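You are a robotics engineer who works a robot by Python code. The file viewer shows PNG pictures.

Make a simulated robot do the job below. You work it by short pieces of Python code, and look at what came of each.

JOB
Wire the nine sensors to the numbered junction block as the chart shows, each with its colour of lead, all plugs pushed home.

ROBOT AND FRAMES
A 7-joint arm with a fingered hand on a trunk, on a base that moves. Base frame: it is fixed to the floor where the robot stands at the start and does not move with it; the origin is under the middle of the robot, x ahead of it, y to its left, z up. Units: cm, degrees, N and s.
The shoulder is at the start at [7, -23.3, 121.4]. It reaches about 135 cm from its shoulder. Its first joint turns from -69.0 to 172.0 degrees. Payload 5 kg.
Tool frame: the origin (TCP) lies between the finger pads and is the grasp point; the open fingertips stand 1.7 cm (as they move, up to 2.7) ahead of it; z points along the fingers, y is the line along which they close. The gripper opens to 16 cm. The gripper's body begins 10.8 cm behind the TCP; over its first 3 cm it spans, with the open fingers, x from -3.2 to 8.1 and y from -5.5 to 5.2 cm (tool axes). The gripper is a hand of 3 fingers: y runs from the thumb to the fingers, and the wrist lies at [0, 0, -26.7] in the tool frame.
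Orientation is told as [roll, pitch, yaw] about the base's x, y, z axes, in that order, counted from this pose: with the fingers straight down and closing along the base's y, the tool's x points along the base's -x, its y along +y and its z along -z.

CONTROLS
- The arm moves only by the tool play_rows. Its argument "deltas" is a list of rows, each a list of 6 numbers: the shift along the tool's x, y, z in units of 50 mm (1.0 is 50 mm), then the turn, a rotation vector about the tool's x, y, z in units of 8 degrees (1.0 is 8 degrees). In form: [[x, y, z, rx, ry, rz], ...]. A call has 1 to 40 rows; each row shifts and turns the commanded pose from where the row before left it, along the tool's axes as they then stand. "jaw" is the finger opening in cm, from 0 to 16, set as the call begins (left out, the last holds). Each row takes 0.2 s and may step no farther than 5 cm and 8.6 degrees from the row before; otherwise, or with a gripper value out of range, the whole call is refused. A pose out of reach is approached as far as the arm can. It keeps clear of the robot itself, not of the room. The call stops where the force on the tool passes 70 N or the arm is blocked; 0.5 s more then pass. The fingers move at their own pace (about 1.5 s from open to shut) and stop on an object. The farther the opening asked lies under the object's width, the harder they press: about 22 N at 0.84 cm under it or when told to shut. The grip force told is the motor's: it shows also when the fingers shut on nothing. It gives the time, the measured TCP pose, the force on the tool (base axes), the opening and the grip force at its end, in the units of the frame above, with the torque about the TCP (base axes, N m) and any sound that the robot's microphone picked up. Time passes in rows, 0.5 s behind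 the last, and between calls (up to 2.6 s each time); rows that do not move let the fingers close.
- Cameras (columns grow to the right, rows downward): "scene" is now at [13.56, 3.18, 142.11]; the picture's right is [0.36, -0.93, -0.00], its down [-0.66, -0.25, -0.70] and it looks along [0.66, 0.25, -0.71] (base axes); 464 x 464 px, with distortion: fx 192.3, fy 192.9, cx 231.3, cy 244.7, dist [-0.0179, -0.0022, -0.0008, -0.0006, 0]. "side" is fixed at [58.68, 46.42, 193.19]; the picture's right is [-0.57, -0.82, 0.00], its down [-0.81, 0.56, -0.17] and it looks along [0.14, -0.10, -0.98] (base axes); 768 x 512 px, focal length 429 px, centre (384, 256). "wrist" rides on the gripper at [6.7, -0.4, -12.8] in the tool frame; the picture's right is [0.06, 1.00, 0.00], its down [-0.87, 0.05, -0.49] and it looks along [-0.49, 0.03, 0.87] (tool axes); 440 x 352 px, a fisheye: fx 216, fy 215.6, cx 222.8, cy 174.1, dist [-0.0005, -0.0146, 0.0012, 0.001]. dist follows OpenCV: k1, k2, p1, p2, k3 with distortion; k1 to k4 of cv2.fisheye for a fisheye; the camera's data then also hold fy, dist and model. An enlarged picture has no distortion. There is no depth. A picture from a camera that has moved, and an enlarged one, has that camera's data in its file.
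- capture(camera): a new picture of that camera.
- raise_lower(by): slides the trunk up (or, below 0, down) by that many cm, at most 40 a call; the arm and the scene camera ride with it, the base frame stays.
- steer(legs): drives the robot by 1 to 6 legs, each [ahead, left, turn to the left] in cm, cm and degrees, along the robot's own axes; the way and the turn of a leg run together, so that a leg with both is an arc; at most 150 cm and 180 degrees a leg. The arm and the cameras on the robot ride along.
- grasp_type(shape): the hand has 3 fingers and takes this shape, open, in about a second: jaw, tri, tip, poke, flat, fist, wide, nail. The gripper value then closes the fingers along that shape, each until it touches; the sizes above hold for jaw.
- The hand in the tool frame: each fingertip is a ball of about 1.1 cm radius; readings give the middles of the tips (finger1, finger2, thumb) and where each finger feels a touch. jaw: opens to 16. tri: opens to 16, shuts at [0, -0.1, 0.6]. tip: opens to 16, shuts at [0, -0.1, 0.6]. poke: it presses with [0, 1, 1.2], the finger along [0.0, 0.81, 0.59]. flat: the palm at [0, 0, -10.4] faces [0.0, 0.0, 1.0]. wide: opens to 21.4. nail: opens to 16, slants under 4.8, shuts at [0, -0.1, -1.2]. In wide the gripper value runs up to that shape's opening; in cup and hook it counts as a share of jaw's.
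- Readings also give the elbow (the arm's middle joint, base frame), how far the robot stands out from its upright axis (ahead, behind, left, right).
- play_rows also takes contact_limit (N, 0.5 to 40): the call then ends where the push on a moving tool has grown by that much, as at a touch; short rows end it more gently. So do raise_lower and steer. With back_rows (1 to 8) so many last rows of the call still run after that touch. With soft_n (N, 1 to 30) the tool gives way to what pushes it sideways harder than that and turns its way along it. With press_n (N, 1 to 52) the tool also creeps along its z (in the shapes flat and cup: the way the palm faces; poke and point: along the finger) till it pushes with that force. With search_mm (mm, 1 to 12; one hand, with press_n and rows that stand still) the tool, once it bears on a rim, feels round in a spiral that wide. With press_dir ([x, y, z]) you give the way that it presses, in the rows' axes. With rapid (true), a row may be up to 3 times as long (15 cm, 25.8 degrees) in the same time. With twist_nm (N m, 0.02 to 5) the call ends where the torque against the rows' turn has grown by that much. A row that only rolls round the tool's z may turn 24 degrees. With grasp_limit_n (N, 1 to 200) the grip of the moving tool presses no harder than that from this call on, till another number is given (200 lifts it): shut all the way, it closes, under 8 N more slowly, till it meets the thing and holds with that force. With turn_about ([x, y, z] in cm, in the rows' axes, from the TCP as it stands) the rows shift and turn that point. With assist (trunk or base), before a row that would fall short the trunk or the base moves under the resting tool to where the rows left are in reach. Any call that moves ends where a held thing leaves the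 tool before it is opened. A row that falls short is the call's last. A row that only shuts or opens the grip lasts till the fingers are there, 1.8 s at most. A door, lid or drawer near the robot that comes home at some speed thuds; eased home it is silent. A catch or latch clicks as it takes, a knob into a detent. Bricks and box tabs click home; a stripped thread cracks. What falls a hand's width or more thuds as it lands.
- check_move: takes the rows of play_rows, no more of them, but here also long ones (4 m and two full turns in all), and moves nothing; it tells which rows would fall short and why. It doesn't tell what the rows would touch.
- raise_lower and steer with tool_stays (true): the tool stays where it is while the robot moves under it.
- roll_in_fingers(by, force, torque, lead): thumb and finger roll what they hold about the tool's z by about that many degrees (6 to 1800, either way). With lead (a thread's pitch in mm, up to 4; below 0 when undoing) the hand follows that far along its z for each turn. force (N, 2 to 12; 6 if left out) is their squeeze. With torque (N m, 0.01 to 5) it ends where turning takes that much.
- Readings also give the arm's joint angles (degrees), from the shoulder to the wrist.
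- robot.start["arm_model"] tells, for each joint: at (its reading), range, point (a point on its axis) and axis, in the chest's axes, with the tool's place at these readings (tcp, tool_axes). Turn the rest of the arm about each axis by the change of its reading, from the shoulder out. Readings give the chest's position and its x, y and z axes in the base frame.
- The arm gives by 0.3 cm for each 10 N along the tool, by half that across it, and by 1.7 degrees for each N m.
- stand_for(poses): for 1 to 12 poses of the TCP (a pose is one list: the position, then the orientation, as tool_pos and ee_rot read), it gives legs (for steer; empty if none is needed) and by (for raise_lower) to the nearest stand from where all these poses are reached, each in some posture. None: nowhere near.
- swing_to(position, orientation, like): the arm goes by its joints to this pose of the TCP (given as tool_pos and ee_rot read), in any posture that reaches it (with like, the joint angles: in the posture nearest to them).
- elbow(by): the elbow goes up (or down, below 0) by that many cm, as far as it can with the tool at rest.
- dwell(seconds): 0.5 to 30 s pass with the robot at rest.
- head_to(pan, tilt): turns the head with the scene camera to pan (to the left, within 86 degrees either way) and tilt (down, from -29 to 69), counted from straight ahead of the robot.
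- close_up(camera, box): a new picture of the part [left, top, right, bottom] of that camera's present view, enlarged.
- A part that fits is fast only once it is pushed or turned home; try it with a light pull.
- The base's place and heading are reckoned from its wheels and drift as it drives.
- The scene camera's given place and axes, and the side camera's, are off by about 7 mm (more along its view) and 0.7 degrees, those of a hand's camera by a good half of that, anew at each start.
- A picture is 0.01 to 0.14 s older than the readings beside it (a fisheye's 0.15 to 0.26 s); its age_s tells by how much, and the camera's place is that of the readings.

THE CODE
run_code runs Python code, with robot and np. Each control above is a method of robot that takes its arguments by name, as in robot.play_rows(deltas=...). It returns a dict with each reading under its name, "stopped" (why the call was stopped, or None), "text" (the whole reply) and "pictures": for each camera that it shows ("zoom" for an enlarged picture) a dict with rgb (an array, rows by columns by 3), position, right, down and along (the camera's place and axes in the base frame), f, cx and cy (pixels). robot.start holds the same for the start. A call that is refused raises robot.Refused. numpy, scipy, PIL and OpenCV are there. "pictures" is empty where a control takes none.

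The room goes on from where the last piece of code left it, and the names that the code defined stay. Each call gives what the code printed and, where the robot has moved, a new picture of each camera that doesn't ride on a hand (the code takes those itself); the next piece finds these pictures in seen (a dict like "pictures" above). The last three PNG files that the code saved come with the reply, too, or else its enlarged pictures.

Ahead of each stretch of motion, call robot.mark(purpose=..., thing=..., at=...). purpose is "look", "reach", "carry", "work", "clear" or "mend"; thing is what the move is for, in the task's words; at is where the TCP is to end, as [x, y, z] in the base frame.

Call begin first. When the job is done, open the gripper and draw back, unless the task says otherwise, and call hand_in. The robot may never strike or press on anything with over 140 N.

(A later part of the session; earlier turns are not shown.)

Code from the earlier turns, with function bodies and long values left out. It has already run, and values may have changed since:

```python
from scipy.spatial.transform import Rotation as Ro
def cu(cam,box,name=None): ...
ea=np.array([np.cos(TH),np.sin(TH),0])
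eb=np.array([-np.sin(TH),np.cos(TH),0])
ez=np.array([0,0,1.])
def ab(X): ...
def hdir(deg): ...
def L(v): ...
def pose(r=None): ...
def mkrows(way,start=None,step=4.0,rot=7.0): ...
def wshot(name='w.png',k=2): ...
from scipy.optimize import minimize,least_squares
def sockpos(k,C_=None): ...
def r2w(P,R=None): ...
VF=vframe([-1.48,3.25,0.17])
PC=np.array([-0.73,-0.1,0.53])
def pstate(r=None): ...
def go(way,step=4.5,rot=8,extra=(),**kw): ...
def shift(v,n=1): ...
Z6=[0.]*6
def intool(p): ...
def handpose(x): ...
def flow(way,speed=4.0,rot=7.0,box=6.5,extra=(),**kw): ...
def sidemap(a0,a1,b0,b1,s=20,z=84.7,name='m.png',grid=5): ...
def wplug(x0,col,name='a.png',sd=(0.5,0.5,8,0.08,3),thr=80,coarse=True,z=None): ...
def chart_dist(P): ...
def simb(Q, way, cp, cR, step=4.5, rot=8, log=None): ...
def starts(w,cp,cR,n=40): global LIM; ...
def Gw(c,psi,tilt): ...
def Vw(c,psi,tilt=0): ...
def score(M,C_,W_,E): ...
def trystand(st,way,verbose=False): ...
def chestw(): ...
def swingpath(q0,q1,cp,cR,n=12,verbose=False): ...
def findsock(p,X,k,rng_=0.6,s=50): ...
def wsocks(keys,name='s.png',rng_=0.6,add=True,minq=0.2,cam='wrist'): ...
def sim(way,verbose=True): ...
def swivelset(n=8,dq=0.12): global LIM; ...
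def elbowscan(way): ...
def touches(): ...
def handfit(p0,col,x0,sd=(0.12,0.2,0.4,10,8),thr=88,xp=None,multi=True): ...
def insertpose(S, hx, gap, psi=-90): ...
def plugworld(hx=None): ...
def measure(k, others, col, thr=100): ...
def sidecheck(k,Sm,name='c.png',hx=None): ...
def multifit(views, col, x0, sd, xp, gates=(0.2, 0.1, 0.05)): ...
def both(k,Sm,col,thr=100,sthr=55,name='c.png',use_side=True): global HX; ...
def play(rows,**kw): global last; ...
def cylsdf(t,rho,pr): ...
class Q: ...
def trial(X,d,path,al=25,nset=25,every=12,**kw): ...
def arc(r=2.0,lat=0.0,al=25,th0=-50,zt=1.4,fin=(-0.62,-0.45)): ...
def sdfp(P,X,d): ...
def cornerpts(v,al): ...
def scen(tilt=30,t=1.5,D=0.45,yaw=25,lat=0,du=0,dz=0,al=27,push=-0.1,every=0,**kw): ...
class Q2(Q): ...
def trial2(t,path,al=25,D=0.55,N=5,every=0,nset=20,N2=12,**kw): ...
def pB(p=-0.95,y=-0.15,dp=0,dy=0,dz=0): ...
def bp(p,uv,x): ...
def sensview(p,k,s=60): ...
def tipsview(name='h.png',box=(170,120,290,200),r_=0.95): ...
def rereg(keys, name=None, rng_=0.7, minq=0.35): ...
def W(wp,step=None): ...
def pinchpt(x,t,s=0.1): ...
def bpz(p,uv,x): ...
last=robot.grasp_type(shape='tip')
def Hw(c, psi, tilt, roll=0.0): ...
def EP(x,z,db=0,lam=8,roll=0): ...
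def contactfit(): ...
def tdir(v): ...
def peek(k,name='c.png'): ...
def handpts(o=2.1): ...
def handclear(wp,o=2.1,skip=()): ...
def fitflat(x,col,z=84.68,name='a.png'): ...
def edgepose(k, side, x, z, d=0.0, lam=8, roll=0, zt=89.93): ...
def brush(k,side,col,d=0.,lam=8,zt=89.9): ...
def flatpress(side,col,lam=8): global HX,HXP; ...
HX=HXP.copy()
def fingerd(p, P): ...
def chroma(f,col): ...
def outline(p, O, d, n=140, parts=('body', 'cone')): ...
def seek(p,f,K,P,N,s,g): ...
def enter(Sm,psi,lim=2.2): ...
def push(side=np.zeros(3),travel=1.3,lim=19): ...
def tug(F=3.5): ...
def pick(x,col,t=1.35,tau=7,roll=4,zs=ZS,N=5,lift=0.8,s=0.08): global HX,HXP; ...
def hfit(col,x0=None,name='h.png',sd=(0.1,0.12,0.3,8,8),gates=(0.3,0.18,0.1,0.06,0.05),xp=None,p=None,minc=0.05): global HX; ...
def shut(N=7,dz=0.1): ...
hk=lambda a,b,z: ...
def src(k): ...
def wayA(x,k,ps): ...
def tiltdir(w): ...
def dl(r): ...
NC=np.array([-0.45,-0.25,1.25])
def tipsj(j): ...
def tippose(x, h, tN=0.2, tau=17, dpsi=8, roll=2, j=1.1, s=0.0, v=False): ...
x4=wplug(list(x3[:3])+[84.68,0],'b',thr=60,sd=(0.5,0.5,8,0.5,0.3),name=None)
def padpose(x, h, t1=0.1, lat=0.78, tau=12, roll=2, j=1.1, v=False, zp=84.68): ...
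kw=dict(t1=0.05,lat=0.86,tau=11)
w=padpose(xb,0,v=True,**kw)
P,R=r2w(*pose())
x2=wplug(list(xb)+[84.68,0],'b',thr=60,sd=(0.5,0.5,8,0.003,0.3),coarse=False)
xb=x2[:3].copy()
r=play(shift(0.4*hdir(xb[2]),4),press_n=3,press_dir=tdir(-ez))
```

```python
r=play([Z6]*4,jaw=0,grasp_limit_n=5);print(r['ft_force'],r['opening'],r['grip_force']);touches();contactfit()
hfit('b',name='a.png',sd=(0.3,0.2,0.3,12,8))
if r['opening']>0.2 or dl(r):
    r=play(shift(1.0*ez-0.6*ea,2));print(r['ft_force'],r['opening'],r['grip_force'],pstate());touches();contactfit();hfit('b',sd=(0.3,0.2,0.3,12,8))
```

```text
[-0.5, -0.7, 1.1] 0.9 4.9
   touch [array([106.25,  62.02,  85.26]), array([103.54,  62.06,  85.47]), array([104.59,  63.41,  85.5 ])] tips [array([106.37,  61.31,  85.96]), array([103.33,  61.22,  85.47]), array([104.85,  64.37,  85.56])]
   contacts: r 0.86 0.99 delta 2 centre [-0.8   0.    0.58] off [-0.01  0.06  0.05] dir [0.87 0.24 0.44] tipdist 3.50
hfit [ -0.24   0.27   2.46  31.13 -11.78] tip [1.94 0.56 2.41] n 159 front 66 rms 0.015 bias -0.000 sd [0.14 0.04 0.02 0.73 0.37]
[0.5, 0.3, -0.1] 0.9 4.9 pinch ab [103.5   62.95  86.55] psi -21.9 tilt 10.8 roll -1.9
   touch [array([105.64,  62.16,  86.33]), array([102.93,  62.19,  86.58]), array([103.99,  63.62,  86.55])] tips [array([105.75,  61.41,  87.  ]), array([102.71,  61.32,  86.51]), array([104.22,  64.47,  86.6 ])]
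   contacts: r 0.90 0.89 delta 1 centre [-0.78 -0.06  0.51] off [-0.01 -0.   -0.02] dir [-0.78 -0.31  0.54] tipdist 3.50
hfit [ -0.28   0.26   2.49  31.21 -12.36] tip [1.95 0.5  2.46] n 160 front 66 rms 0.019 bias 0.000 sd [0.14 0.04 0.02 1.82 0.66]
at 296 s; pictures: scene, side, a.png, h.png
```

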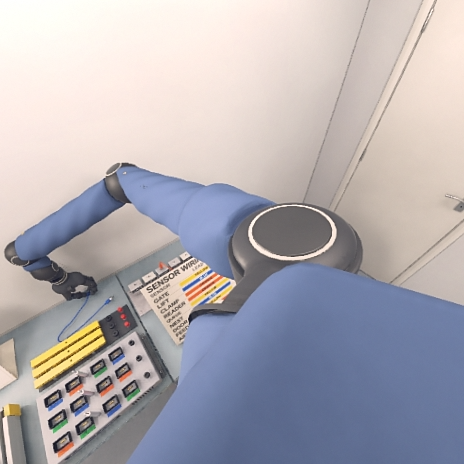

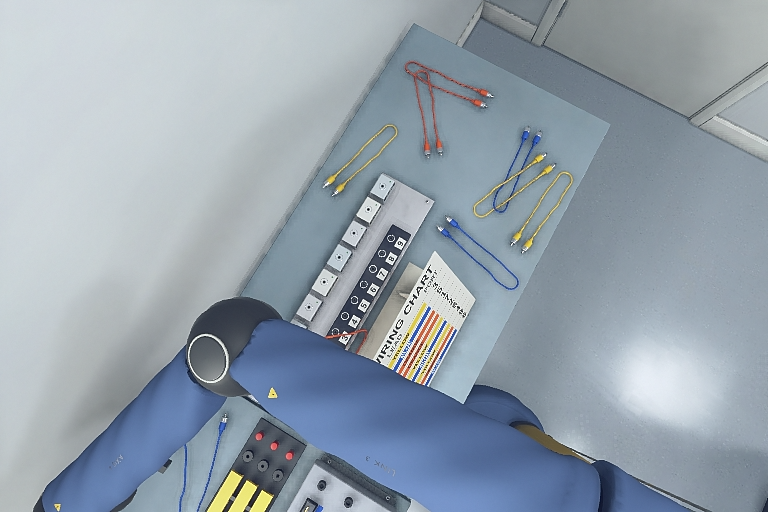

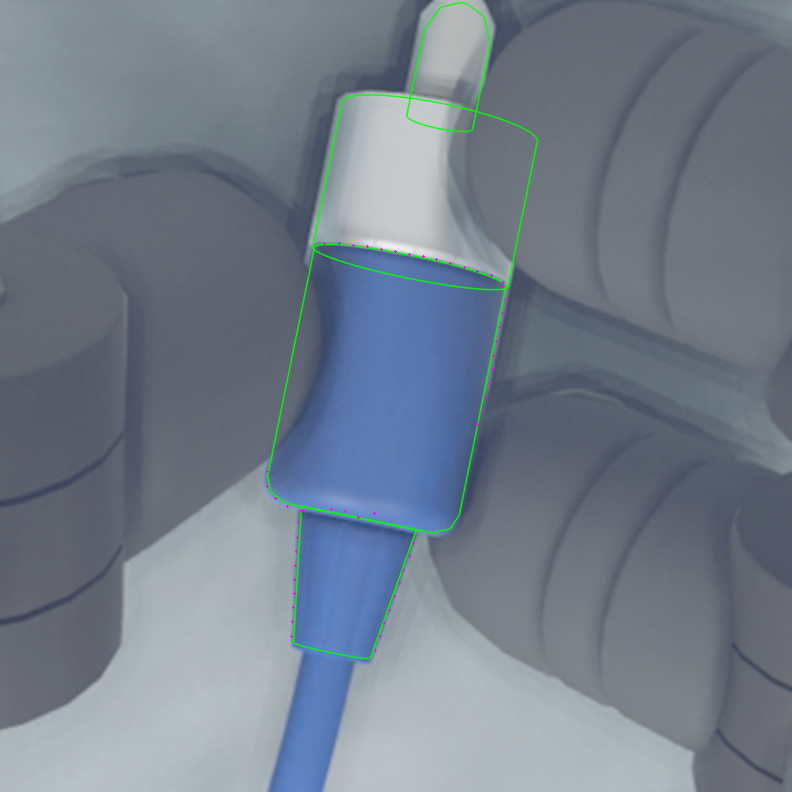

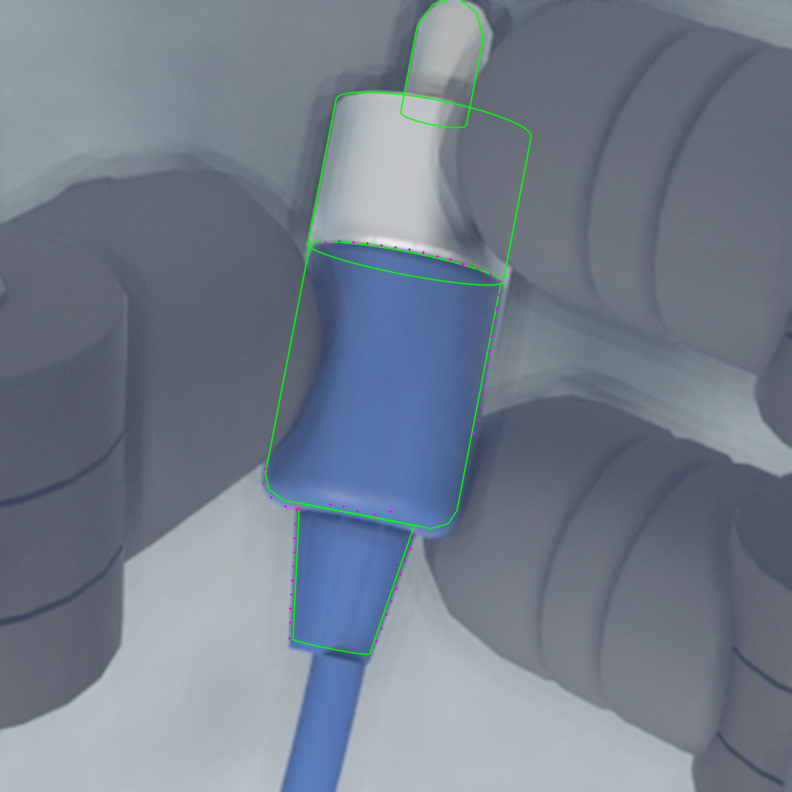

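```python
hfit('b',x0=np.array([-0.05,0.2,2.48,31,-12.]),sd=(0.03,0.2,0.3,12,8))
def tipc(hx=None):
    O,d=handpose(HX if hx is None else hx);return O-0.6*d      # centre of the pin's round end, tool frame
def pivpose(S,psi,lam,gap,hx=None,roll=None):
    # hand leaning lam toward psi, rolled so that the plug lies in the upright plane of psi; pin end `gap` over S
    hx=HX if hx is None else hx;O,d=handpose(hx)
    y=VF[:,1]-(VF[:,1]@d)*d;y/=np.linalg.norm(y);x=VF[:,0]-(VF[:,0]@y)*y;x/=np.linalg.norm(x);A=np.stack([x,y,np.cross(x,y)],1)
    R=(Hw((0,0,0),psi,-lam,0)[1]@VF)@A.T
    return S+(gap+0.3)*ez-R@tipc(hx),R
def nailgap(w,S,j=0.85):
    T=tipsj(j);pts=[T[0]+NC,T[0]+NC*[-1,1,1]];return [round(float((w[0]+w[1]@p-S)[2]),2) for p in pts]+[round(float((w[0]+w[1]@T[0]-S)[2]-0.97),2)]
S=sockpos('LIFT')
for lam in (25,35,45):
    w=pivpose(S,-90,lam,0);O,d=handpose(HX);print(lam,'nail over top',nailgap(w,S),'plug dir',ab(w[1]@d),'pinch',ab(w[0]+w[1]@PC-S))
for ps in (-60,-90,-120):
    way=[Hw((101.5,61,90),-25,8,0),Hw((97,50,95),-45,-10,0),pivpose(S,ps,35,2.0),pivpose(S,ps,35,0),insertpose(S,[0,0.15,2.5,82,0],0,ps)]
    print(ps,sim(way),handclear(way[-2],0.85))
```

```text
hfit [ -0.06   0.19   2.44  31.36 -12.5 ] tip [2.04 0.48 2.25] n 156 front 65 rms 0.017 bias -0.000 sd [0.03 0.01 0.01 1.11 0.46]
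25 nail over top [0.91, 0.48, 0.83] plug dir [-0.    0.55  0.84] pinch [0.18 1.59 2.85]
35 nail over top [0.95, 0.4, 0.68] plug dir [0.   0.39 0.92] pinch [0.18 1.12 3.09]
45 nail over top [0.97, 0.31, 0.49] plug dir [-0.    0.23  0.97] pinch [0.18 0.62 3.24]
    [102.  61.  91.] [  80.   29. -104.   75.  -74.  -12. -104.] m 10 chart 25.3 wall 5.1
    [98. 50. 95.] [ 78.  46. -95.  87. -74.   2. -92.] m 9 chart 23.5 wall 2.3
    [91. 37. 95.] [ 67.  63. -88.  88. -67.  28. -86.] m 11 chart 20.1 wall 1.1
    [91. 37. 93.] [ 65.  63. -88.  87. -66.  27. -86.] m 18 chart 20.6 wall 1.5
    [92. 36. 94.] [ 72.  62. -92. 102. -71.  -4. -79.] m 13 chart 16.4 wall 3.1
-60 (9.375102534836692, 16.435781112006623, 1.0933129936823605, 0.007393092574105253) sens 0.7 block 6.7 wall 3.9 table 6.7 plug -0.6 CLAMP
    [102.  61.  91.] [  80.   29. -104.   75.  -74.  -12. -104.] m 10 chart 25.3 wall 5.1
    [98. 50. 95.] [ 78.  46. -95.  87. -74.   2. -92.] m 9 chart 23.5 wall 2.3
    [91. 37. 95.] [ 58.  73. -83. 101. -45.  17. -54.] m 12 chart 17.0 wall 2.3
    [91. 37. 93.] [ 56.  72. -83. 100. -44.  17. -55.] m 40 chart 17.2 wall 10.1
    [92. 36. 94.] [ 67.  64. -87. 105. -69.  -8. -50.] m 15 chart 15.1 wall 10.0
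-90 (9.375102534836692, 15.124764777331897, 2.2919491766404434, 0.010157987387248824) sens 0.7 block 5.7 wall 11.1 table 6.7 plug 1.9 CLAMP
    [102.  61.  91.] [  80.   29. -104.   75.  -74.  -12. -104.] m 10 chart 25.3 wall 5.1
    [98. 50. 95.] [ 78.  46. -95.  87. -74.   2. -92.] m 9 chart 23.5 wall 2.3
    [92. 36. 95.] [ 52.  79. -83. 112. -28.  -3. -27.] m 12 chart 10.9 wall 2.7
    [92. 36. 93.] [ 50.  78. -83. 111. -27.  -4. -28.] m 33 chart 10.6 wall 16.6
    [91. 35. 94.] [ 64.  66. -84. 109. -68. -14. -19.] m 16 chart 11.6 wall 13.1
-120 (9.375102534836692, 10.552413697127129, 2.2919491766404434, 0.01444872003325391) sens 0.7 block 5.2 wall 13.4 table 6.7 plug 2.2 P1
at 296 s; pictures: h.png
```

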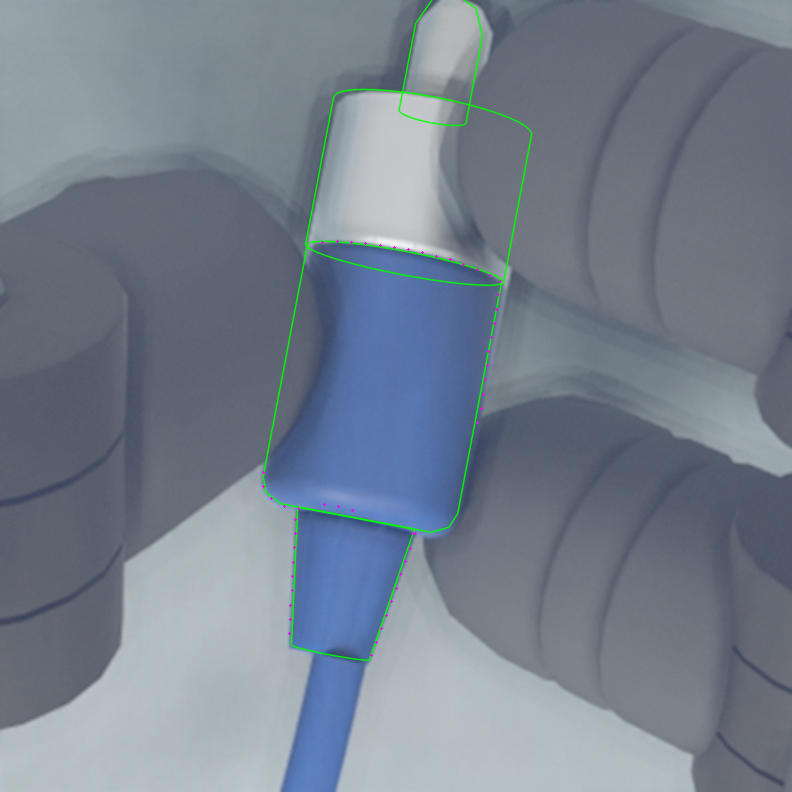

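```python
way=[Hw((100.5,61.5,90),-28,11,0),Hw((95,50,95),-62,-3,0),pivpose(S,-92,33,2.6),pivpose(S,-92,35,1.0)]
print(sim(way))
robot.mark(purpose='carry',thing='blue plug for LIFT',at=L(W(pivpose(S,-92,35,0))[0]))
flow([W(w,3.0) for w in way[:-1]]+[W(way[-1],1.2)],rot=6.5,box=3);contactfit()
hfit('b',sd=(0.03,0.2,0.3,12,8));wshot()
```

```text
[101.  61.  91.] [  80.   28. -104.   77.  -75.  -15.  -98.] m 9 chart 24.5 wall 5.6
    [96. 49. 95.] [ 77.  46. -94.  93. -76.  -6. -69.] m 7 chart 20.5 wall 6.3
    [92. 37. 96.] [ 60.  73. -84. 103. -46.  14. -51.] m 11 chart 16.6 wall 6.2
    [91. 37. 94.] [ 58.  73. -85. 101. -43.  16. -52.] m 41 chart 16.9 wall 10.8
(6.88476977950779, 16.5639758287317, 5.562427421360013, 0.006936765825999677)
rows 20
t 299.7 stopped: None
  tool_pos [67.73, 70.57, 94.18] | ee_rot [-1.3, -37.3, 129.9] | ft_force [0.3, 0.7, 0.0] | torque [0.02, -0.01, 0.0] | opening 0.89 | grip_force 5.0 | fingertips [[1.55, 1.36, 0.63], [-1.59, 1.49, 0.57], [0.06, -1.59, 0.48]] | joint angles [63.8, 73.4, -91.9, 101.9, -40.6, 15.8, -50.7] | elbow [70.45, 16.4, 142.55]
  * touch [[1.22, 0.78, 1.24], [-1.3, 0.59, 0.51], [-0.3, -0.65, 0.54]]
  * joints allow a turn about the tool's z of [230.0, -120.0]
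   pinch ab [91.19 37.42 94.2 ] psi -97.2 tilt -35.3 roll 11.3 elbow ab [ 71. -14. 143.] chart 16.5 wall 11.3
   contacts: r 0.95 1.01 delta 2 centre [-0.82 -0.04  0.52] off [-0.04  0.03 -0.  ] dir [-0.05 -0.08  1.  ] tipdist 3.50
hfit [ -0.06   0.2    2.46  31.23 -12.26] tip [2.05 0.51 2.25] n 166 front 66 rms 0.015 bias -0.003 sd [0.01 0.01 0.01 0.7  0.34]
at 300 s; pictures: scene, side, h.png, w.png
```

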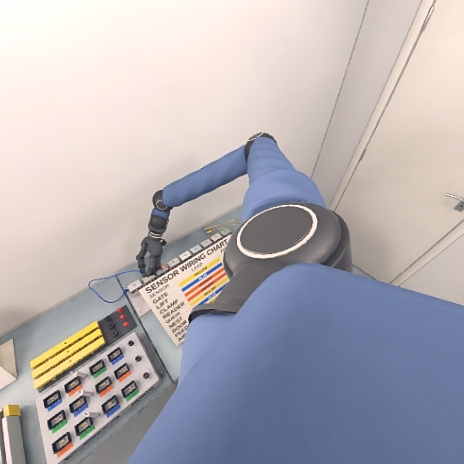

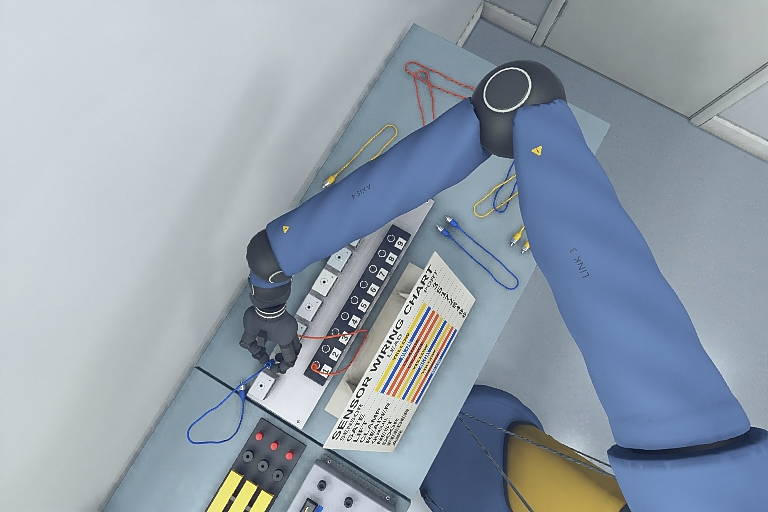

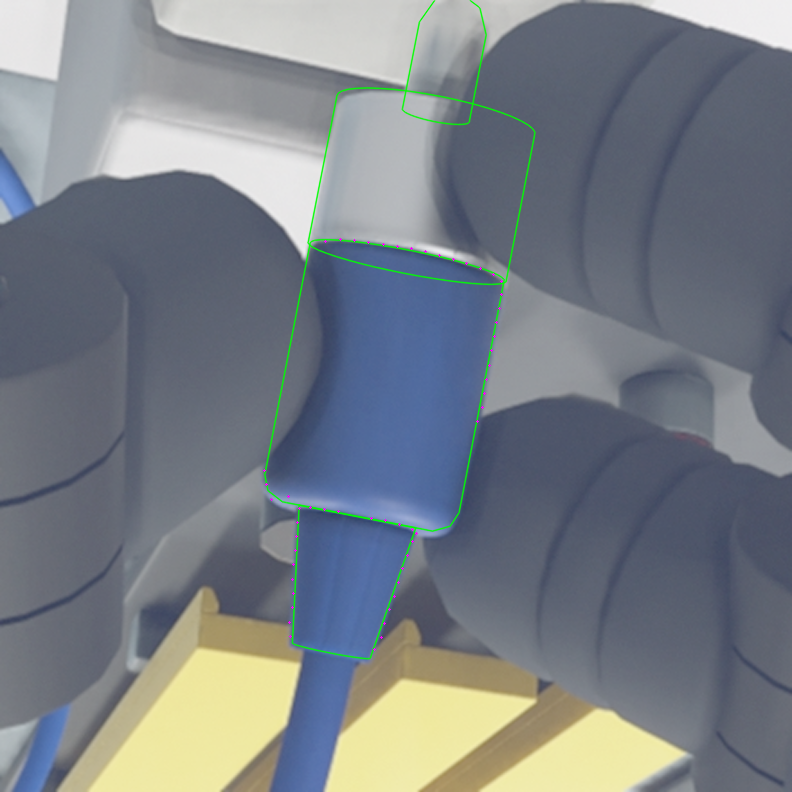

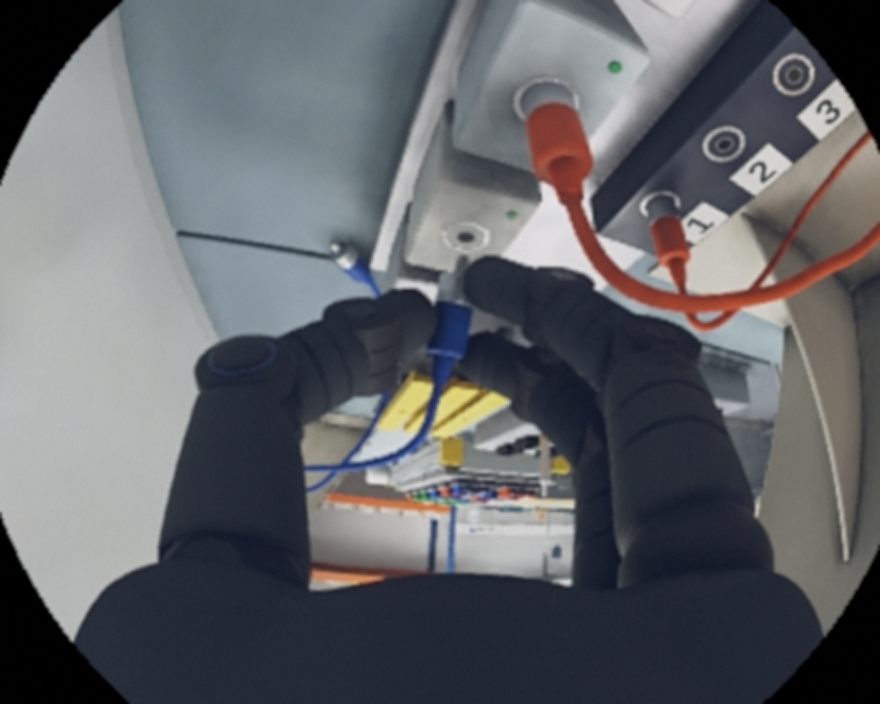

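```python
def measure2(k,others,name='s.png'):
    obs=wsocks([k]+others,name=name,rng_=0.55,add=False)
    P,R=r2w(*pose());cam=intool(obs[0][1]);M0=R@np.stack([cam['right'],cam['down'],cam['along']],1);c0=P+R@cam['position']
    xy=np.array([[(uv[0]-p['cx'])/p['f'],(uv[1]-p['cy'])/p['f']] for _,p,uv in obs]);Xs=np.array([sockpos(kk) for kk,_,_ in obs]);S=sockpos(k)
    def res(y):
        X=((Xs-S)@Ro.from_rotvec(np.radians(y[3:])).as_matrix().T+S+y[:3]-c0)@M0
        return np.r_[((X[:,:2]/X[:,2:]-xy)*1200/1.0).ravel(),y/np.array([0.4,0.4,0.15,0.2,0.2,0.3])]
    s=least_squares(res,np.zeros(6),loss='soft_l1',f_scale=2.0);sd=np.sqrt(np.diag(np.linalg.inv(s.jac.T@s.jac)))
    Sm=S+s.x[:3];print('socket shift',ab(s.x[:3]),'rot',s.x[3:],'sd',sd[:3],'px',np.abs(s.fun[:-6]).max().round(1),[o[0] for o in obs])
    print('pin end - socket',ab(P+R@tipc()-Sm)-[0,0,0.3]);return Sm
Sm=measure2('LIFT',['P2','P3','P4'])
cu('wrist',[205,100,261,156],'a.png')
peek('LIFT')
```

```text
LIFT off [-0.16  0.18] q 0.66
   P2 off [-0.18  0.16] q 0.73
   P3 off [-0.17  0.15] q 0.75
socket shift [-0.34  0.14  0.08] rot [-0.01 -0.02  0.04] sd [0.03 0.02 0.03] px 0.3 ['LIFT', 'P2', 'P3']
pin end - socket [ 0.13 -0.16  1.01]
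at 300 s; pictures: s.png, a.png, c.png
```

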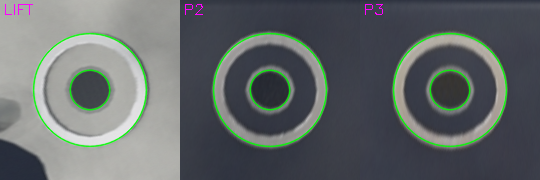

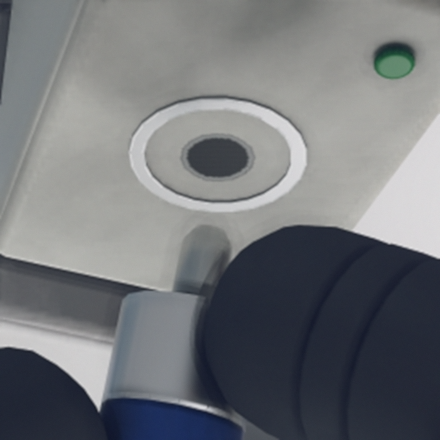

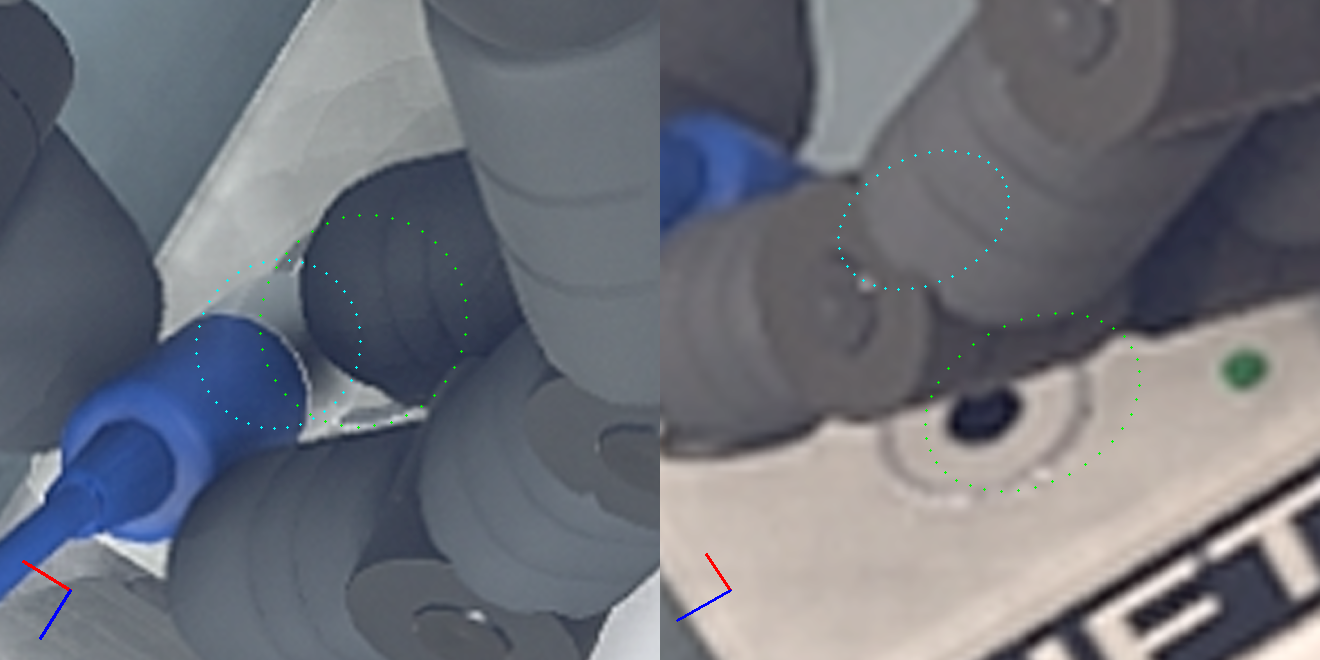

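```python
robot.mark(purpose='work',thing='blue plug into LIFT',at=L(W(insertpose(Sm,[0,0.1,2.4,82,0],-0.9,-92))[0]))
go([W(pivpose(Sm,-92,35,0.45),0.3),W(pivpose(Sm,-92,35,0.25),0.15),W(pivpose(Sm,-92,35,-0.6),0.13)],rot=2.5,contact_limit=2.2);touches()
P,R=r2w(*pose());print('pin end - socket',ab(P+R@tipc()-Sm)-[0,0,0.3])
cu('wrist',[205,100,261,156],'a.png');hfit('b',sd=(0.03,0.2,0.3,12,8))
```

```text
t 302.1 stopped: stopped in row 9: the force on the tool changed by as much as was asked; the commanded pose now lies on the row's line, as far along as the tool got
  tool_pos [67.81, 70.64, 93.12] | ee_rot [-1.3, -37.9, 130.0] | ft_force [0.6, -1.5, -0.9] | torque [-0.02, -0.03, 0.02] | opening 0.9 | grip_force 4.8 | fingertips [[1.55, 1.36, 0.63], [-1.59, 1.49, 0.57], [0.06, -1.59, 0.48]] | joint angles [62.8, 72.9, -92.0, 101.1, -39.4, 16.3, -51.2] | elbow [70.43, 16.78, 142.09]
  * touch [[1.35, 0.84, 1.22], [-1.31, 0.61, 0.5], [-0.29, -0.72, 0.63]]
  * joints allow a turn about the tool's z of [230.0, -120.0]
  * stopped in row 9 the force on the tool changed by as much as was asked; the commanded pose now lies on the row's line, as far along as the tool got
   pinch ab [91.29 37.45 93.15] psi -97.0 tilt -35.9 roll 11.6 elbow ab [ 71. -13. 142.] chart 16.6 wall 11.3
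   touch [array([90.71, 36.04, 91.31]), array([90.48, 37.7 , 93.52]), array([91.97, 37.33, 92.81])] tips [array([90.33, 35.41, 91.65]), array([89.56, 37.73, 93.62]), array([92.9 , 37.18, 92.73])]
pin end - socket [ 0.23 -0.1  -0.05]
hfit [ -0.06   0.19   2.45  31.06 -11.62] tip [2.04 0.53 2.25] n 171 front 66 rms 0.012 bias 0.000 sd [0.03 0.01 0.01 0.85 0.4 ]
at 302 s; pictures: scene, side, a.png, h.png
```

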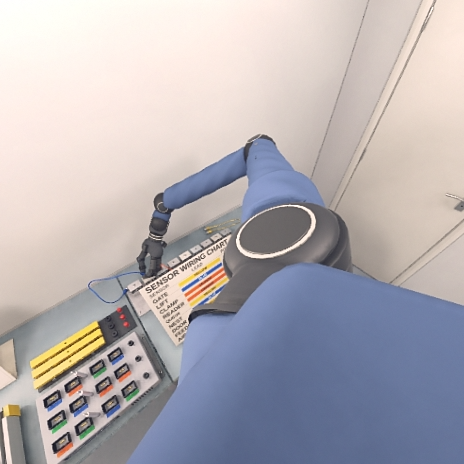

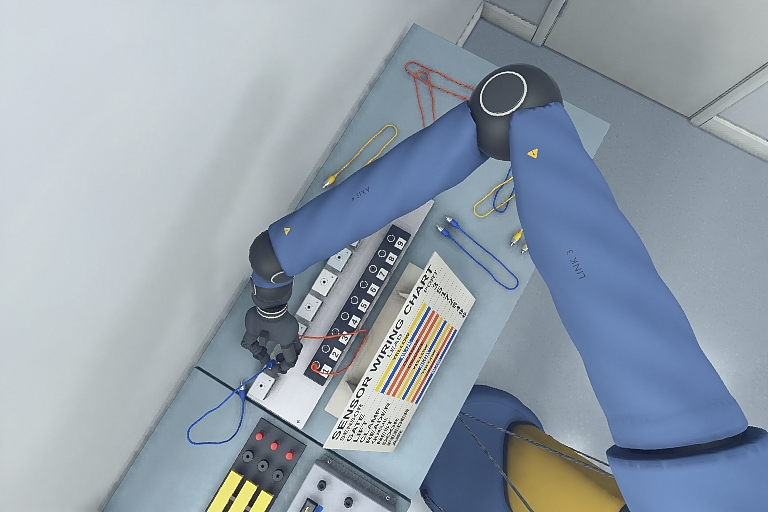

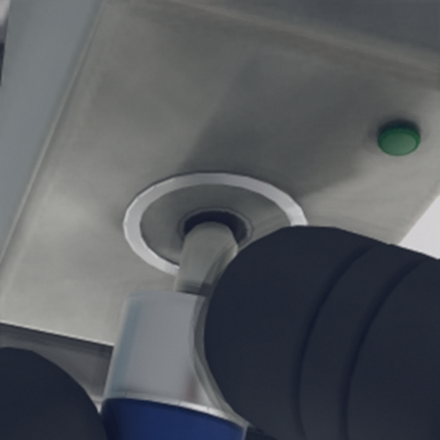

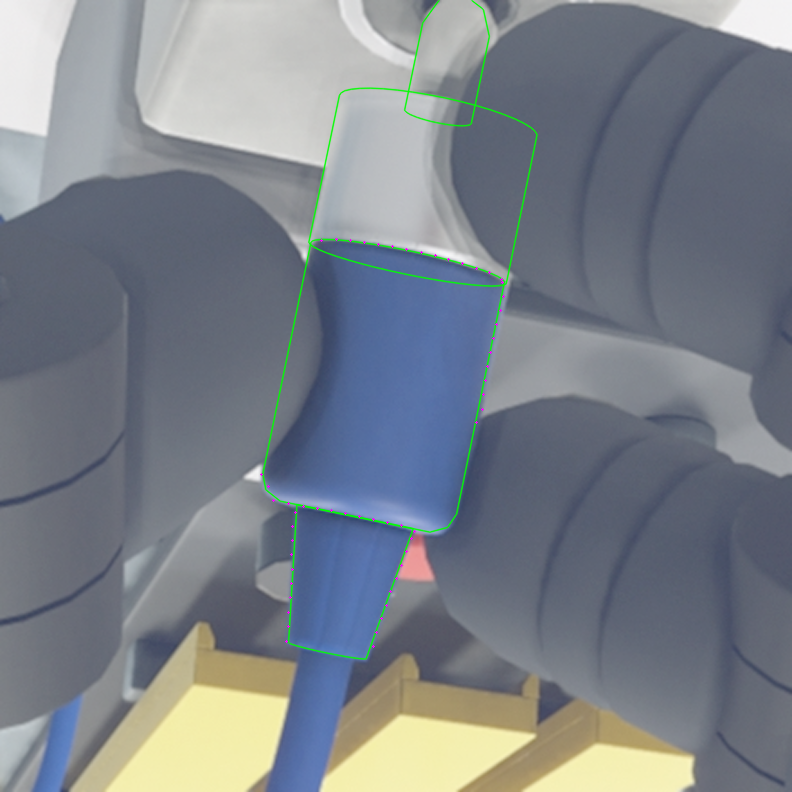

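```python
P,R=r2w(*pose());S0=P+R@tipc()-0.3*ez-0.07*ea;HX0=HX.copy()
def pivway(S0,psi,l0,l1,hx0,g1,y1,n=6):
    out=[]
    for s in np.linspace(0,1,n+1)[1:]:
        hx=hx0.copy();hx[3]=hx0[3]+(g1-hx0[3])*s;hx[4]=hx0[4]+(y1-hx0[4])*s;hx[1]=hx0[1]+(0.12-hx0[1])*s
        out.append(pivpose(S0,psi,l0+(l1-l0)*s,0,hx))
    return out,hx
way,hx=pivway(S0,-92,35.6,29,HX0,61,-6)
rows=[Z6]*3+mkrows([W(w,0.4) for w in way],step=0.4,rot=4)
print(len(rows))
r=play(rows,press_n=2.5,press_dir=tdir(-ez),grasp_limit_n=4);print(r['stopped'],ab(np.array(r['ft_force'])),r['opening'],pstate());touches();contactfit()
hfit('b',x0=hx,sd=(0.05,0.2,0.3,12,8));P,R=r2w(*pose());print('pin end - S0',ab(P+R@tipc()-S0)-[0,0,0.3],'lean',np.degrees(ab(plugworld()[1])[:2]))
cu('wrist',[195,110,261,176],'a.png');pass
```

```text
9
None [0.16 0.59 0.8 ] 0.88 pinch ab [91.12 36.37 93.05] psi -91.6 tilt -29.3 roll 5.9
   touch [None, array([90.23, 36.32, 93.38]), array([91.69, 36.24, 92.85])] tips [array([90.63, 34.1 , 91.89]), array([89.34, 36.5 , 93.33]), array([92.76, 36.31, 92.88])]
   contacts: r 0.91 1.07 delta 8 centre [-0.68  0.12  0.4 ] off [ 0.19  0.09 -0.11] dir [-0.57 -0.06 -0.82] tipdist 3.45
hfit [-0.05  0.23  2.21 63.25 -6.49] tip [0.59 0.22 3.3 ] n 127 front 61 rms 0.008 bias -0.005 sd [0.04 0.02 0.04 2.35 1.11]
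pin end - S0 [-0.02  0.22 -0.09] lean [-0.62 -2.41]
at 306 s; pictures: scene, side, h.png, a.png
```

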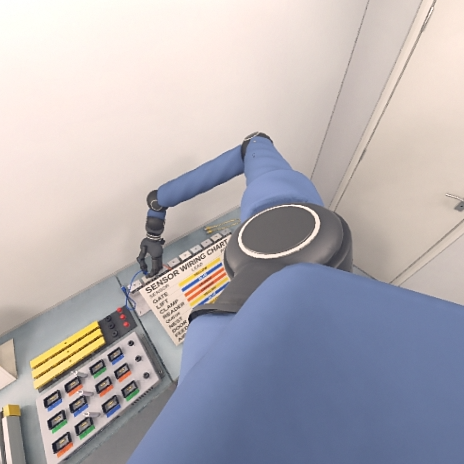

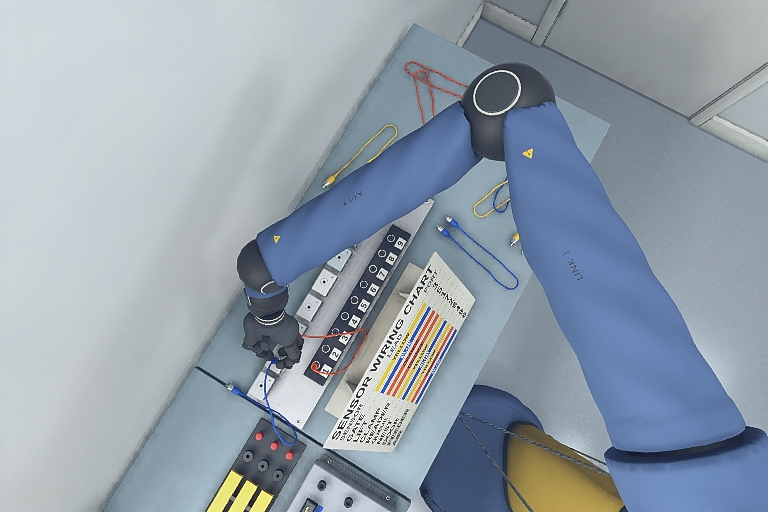

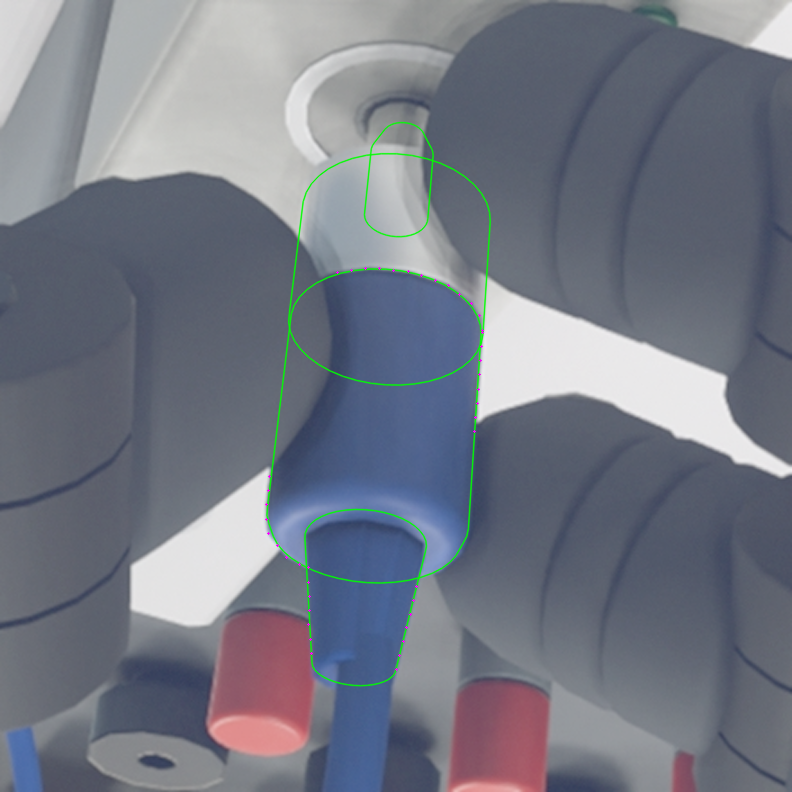

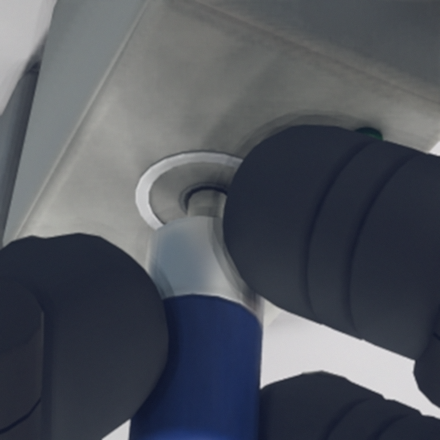

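```python
P,R=r2w(*pose());S1=P+R@tipc()-0.3*ez;S1=S1+((S0-S1)@eb)*0.5*eb
way,hx=pivway(S1,-92,29.3,7,HX.copy(),83,0,n=5)
rows=mkrows([W(w,0.4) for w in way],step=0.4,rot=5)
r=play(rows,press_n=1.5,press_dir=tiltdir(way[2]));print(r['stopped'],ab(np.array(r['ft_force'])),r['opening'],pstate());touches();contactfit()
hfit('b',x0=hx,sd=(0.08,0.2,0.3,12,8));P,R=r2w(*pose());print('pin end - S0',ab(P+R@tipc()-S0)-[0,0,0.3],'lean',np.degrees(ab(plugworld()[1])[:2]))
```

```text
None [0.77 1.41 2.2 ] 0.75 pinch ab [90.88 36.33 92.61] psi -92.0 tilt -7.1 roll -0.2
   touch [None, array([89.92, 36.44, 92.67]), array([91.47, 36.23, 92.65])] tips [array([90.48, 33.78, 92.36]), array([89.15, 36.49, 92.58]), array([92.34, 36.14, 92.68])]
   contacts: r 0.77 0.88 delta 3 centre [-0.83  0.06  0.46] off [-0.04  0.06 -0.06] dir [-0.7  -0.43  0.57] tipdist 3.21
hfit [-0.05  0.3   1.94 79.93 -3.68] tip [-0.31  0.07  3.33] n 90 front 38 rms 0.006 bias -0.002 sd [0.06 0.03 0.08 1.2  0.71]
pin end - S0 [-0.19 -0.08 -0.28] lean [-3.81  3.08]
at 308 s; pictures: scene, side, h.png
```

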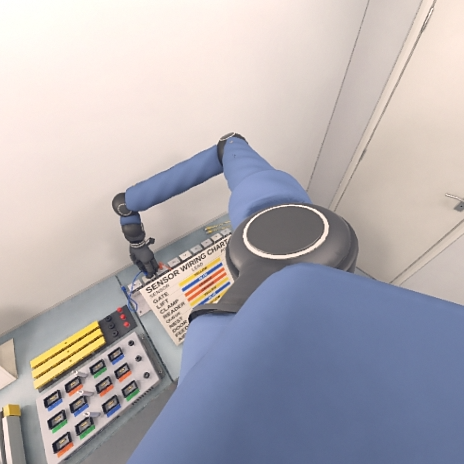

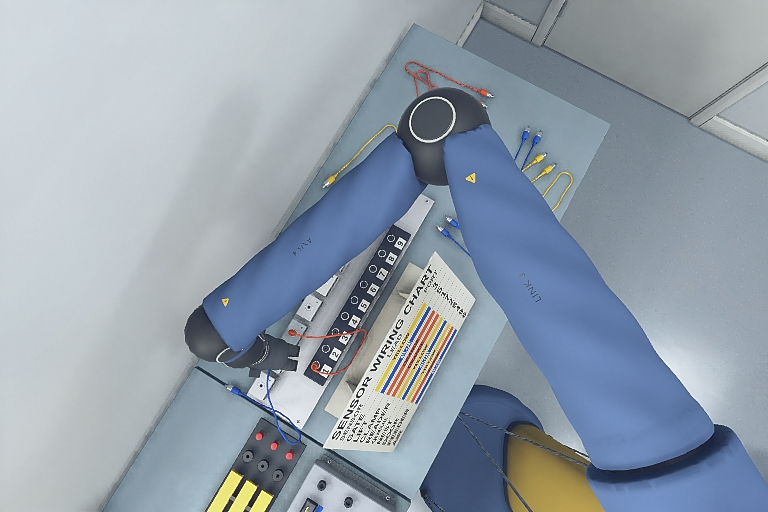

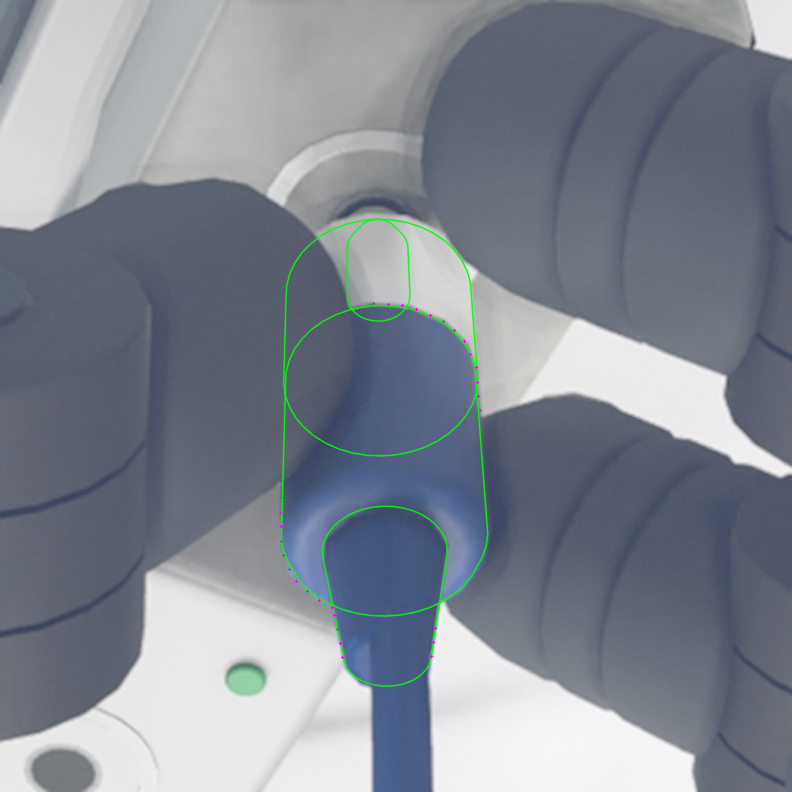

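```python
ok=push(side=0.18*ea-0.15*eb,travel=1.5);touches();print(last['text'][:600])
if ok: tug(1.0)
hfit('b',sd=(0.1,0.2,0.3,12,8));P,R=r2w(*pose());print('pin end - S0',ab(P+R@tipc()-S0)-[0,0,0.3],'lean',np.degrees(ab(plugworld()[1])[:2]))
```

```text
push: heard snap stopped None force [-0.45  1.87 12.8 ] down 1.00 pinch ab [91.19 36.39 91.62] psi -92.1 tilt -7.4 roll 0.0 opening 0.58
   touch [None, array([90.11, 36.41, 91.77]), array([91.59, 36.07, 91.81])] tips [array([91.89, 34.24, 91.63]), array([89.39, 36.42, 91.62]), array([92.27, 36.05, 91.8 ])]
time: 311.3
tool_pos: [68.19, 69.79, 92.04]
ee_rot: [-0.6, -7.9, 137.5]
ft_force: [-1.2, 1.5, 12.8]
torque: [0.06, 0.14, 0.01]
opening: 0.58
grip_force: 22.6
shape: tip
fingertips: [[1.5, 0.08, 0.2], [-1.44, 1.56, 0.61], [-0.03, -0.97, 0.26]]
touch: [-, [-1.18, 0.89, 0.43], [-0.31, -0.34, 0.28]]
joint angles: [71.4, 63.5, -94.6, 104.7, -65.3, -8.2, -46.9]
elbow: [73.05, 26.19, 142.22]
joints allow a turn about the tool's z of: [220.0, -130.0]
trunk travel left (down, up): [-90.6, 3.4]
robot x, y, heading: [-4.74, 42.78, 52.3]
stands out: [72.6, 28.0, 28.0, 81.3]
chest position: [-4.06, 43.15, 
pull: force [-0.07  2.98  2.16] up 0.14 heard None
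hfit [-0.02  0.47  1.86 84.43 -4.24] tip [-0.57  0.13  3.28] n 53 front 6 rms 0.014 bias 0.000 sd [0.04 0.03 0.08 2.42 1.72]
pin end - S0 [-0.01  0.12 -1.06] lean [-4.44 -1.56]
at 312 s; pictures: scene, side, h.png
```

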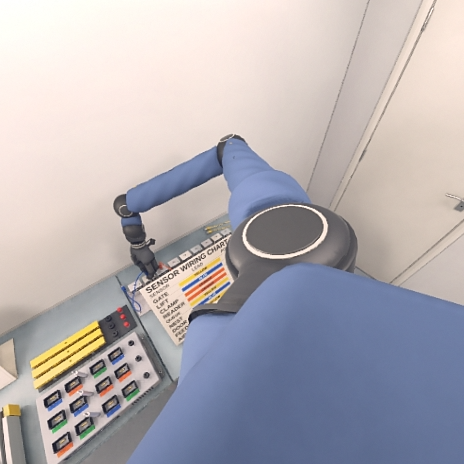

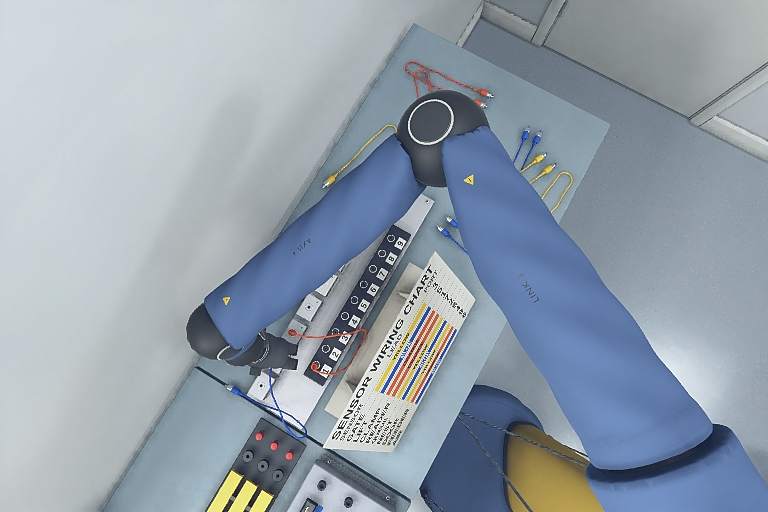

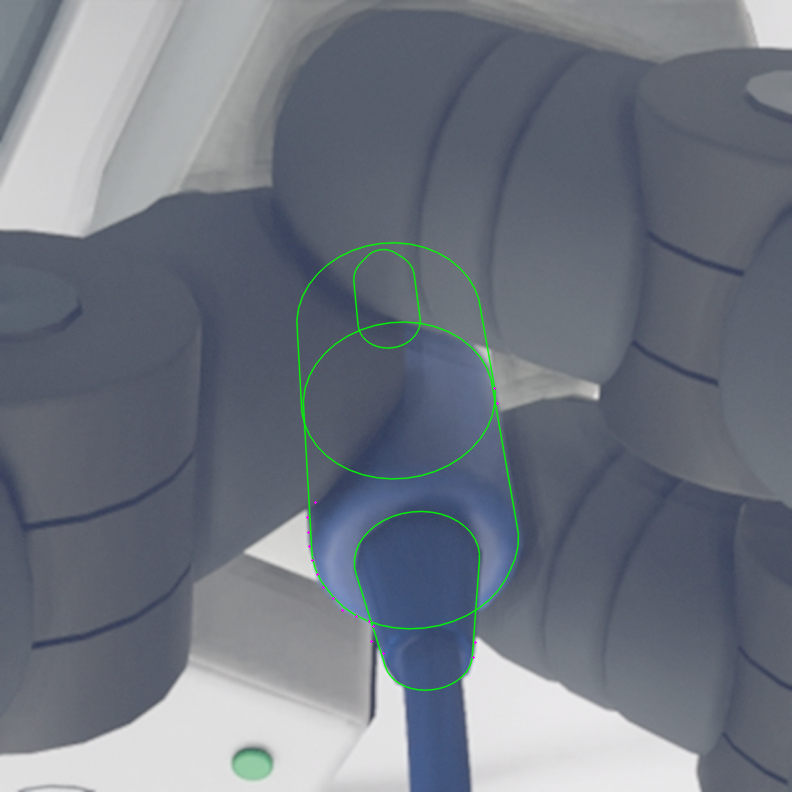

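```python
F=tug(3.5)
tl=sidemap(72,110,30,66,s=22,name='m.png')
```

```text
pull: force [ 0.49  2.78 -4.47] up 0.18 heard None
at 313 s; pictures: scene, side, m.png
```

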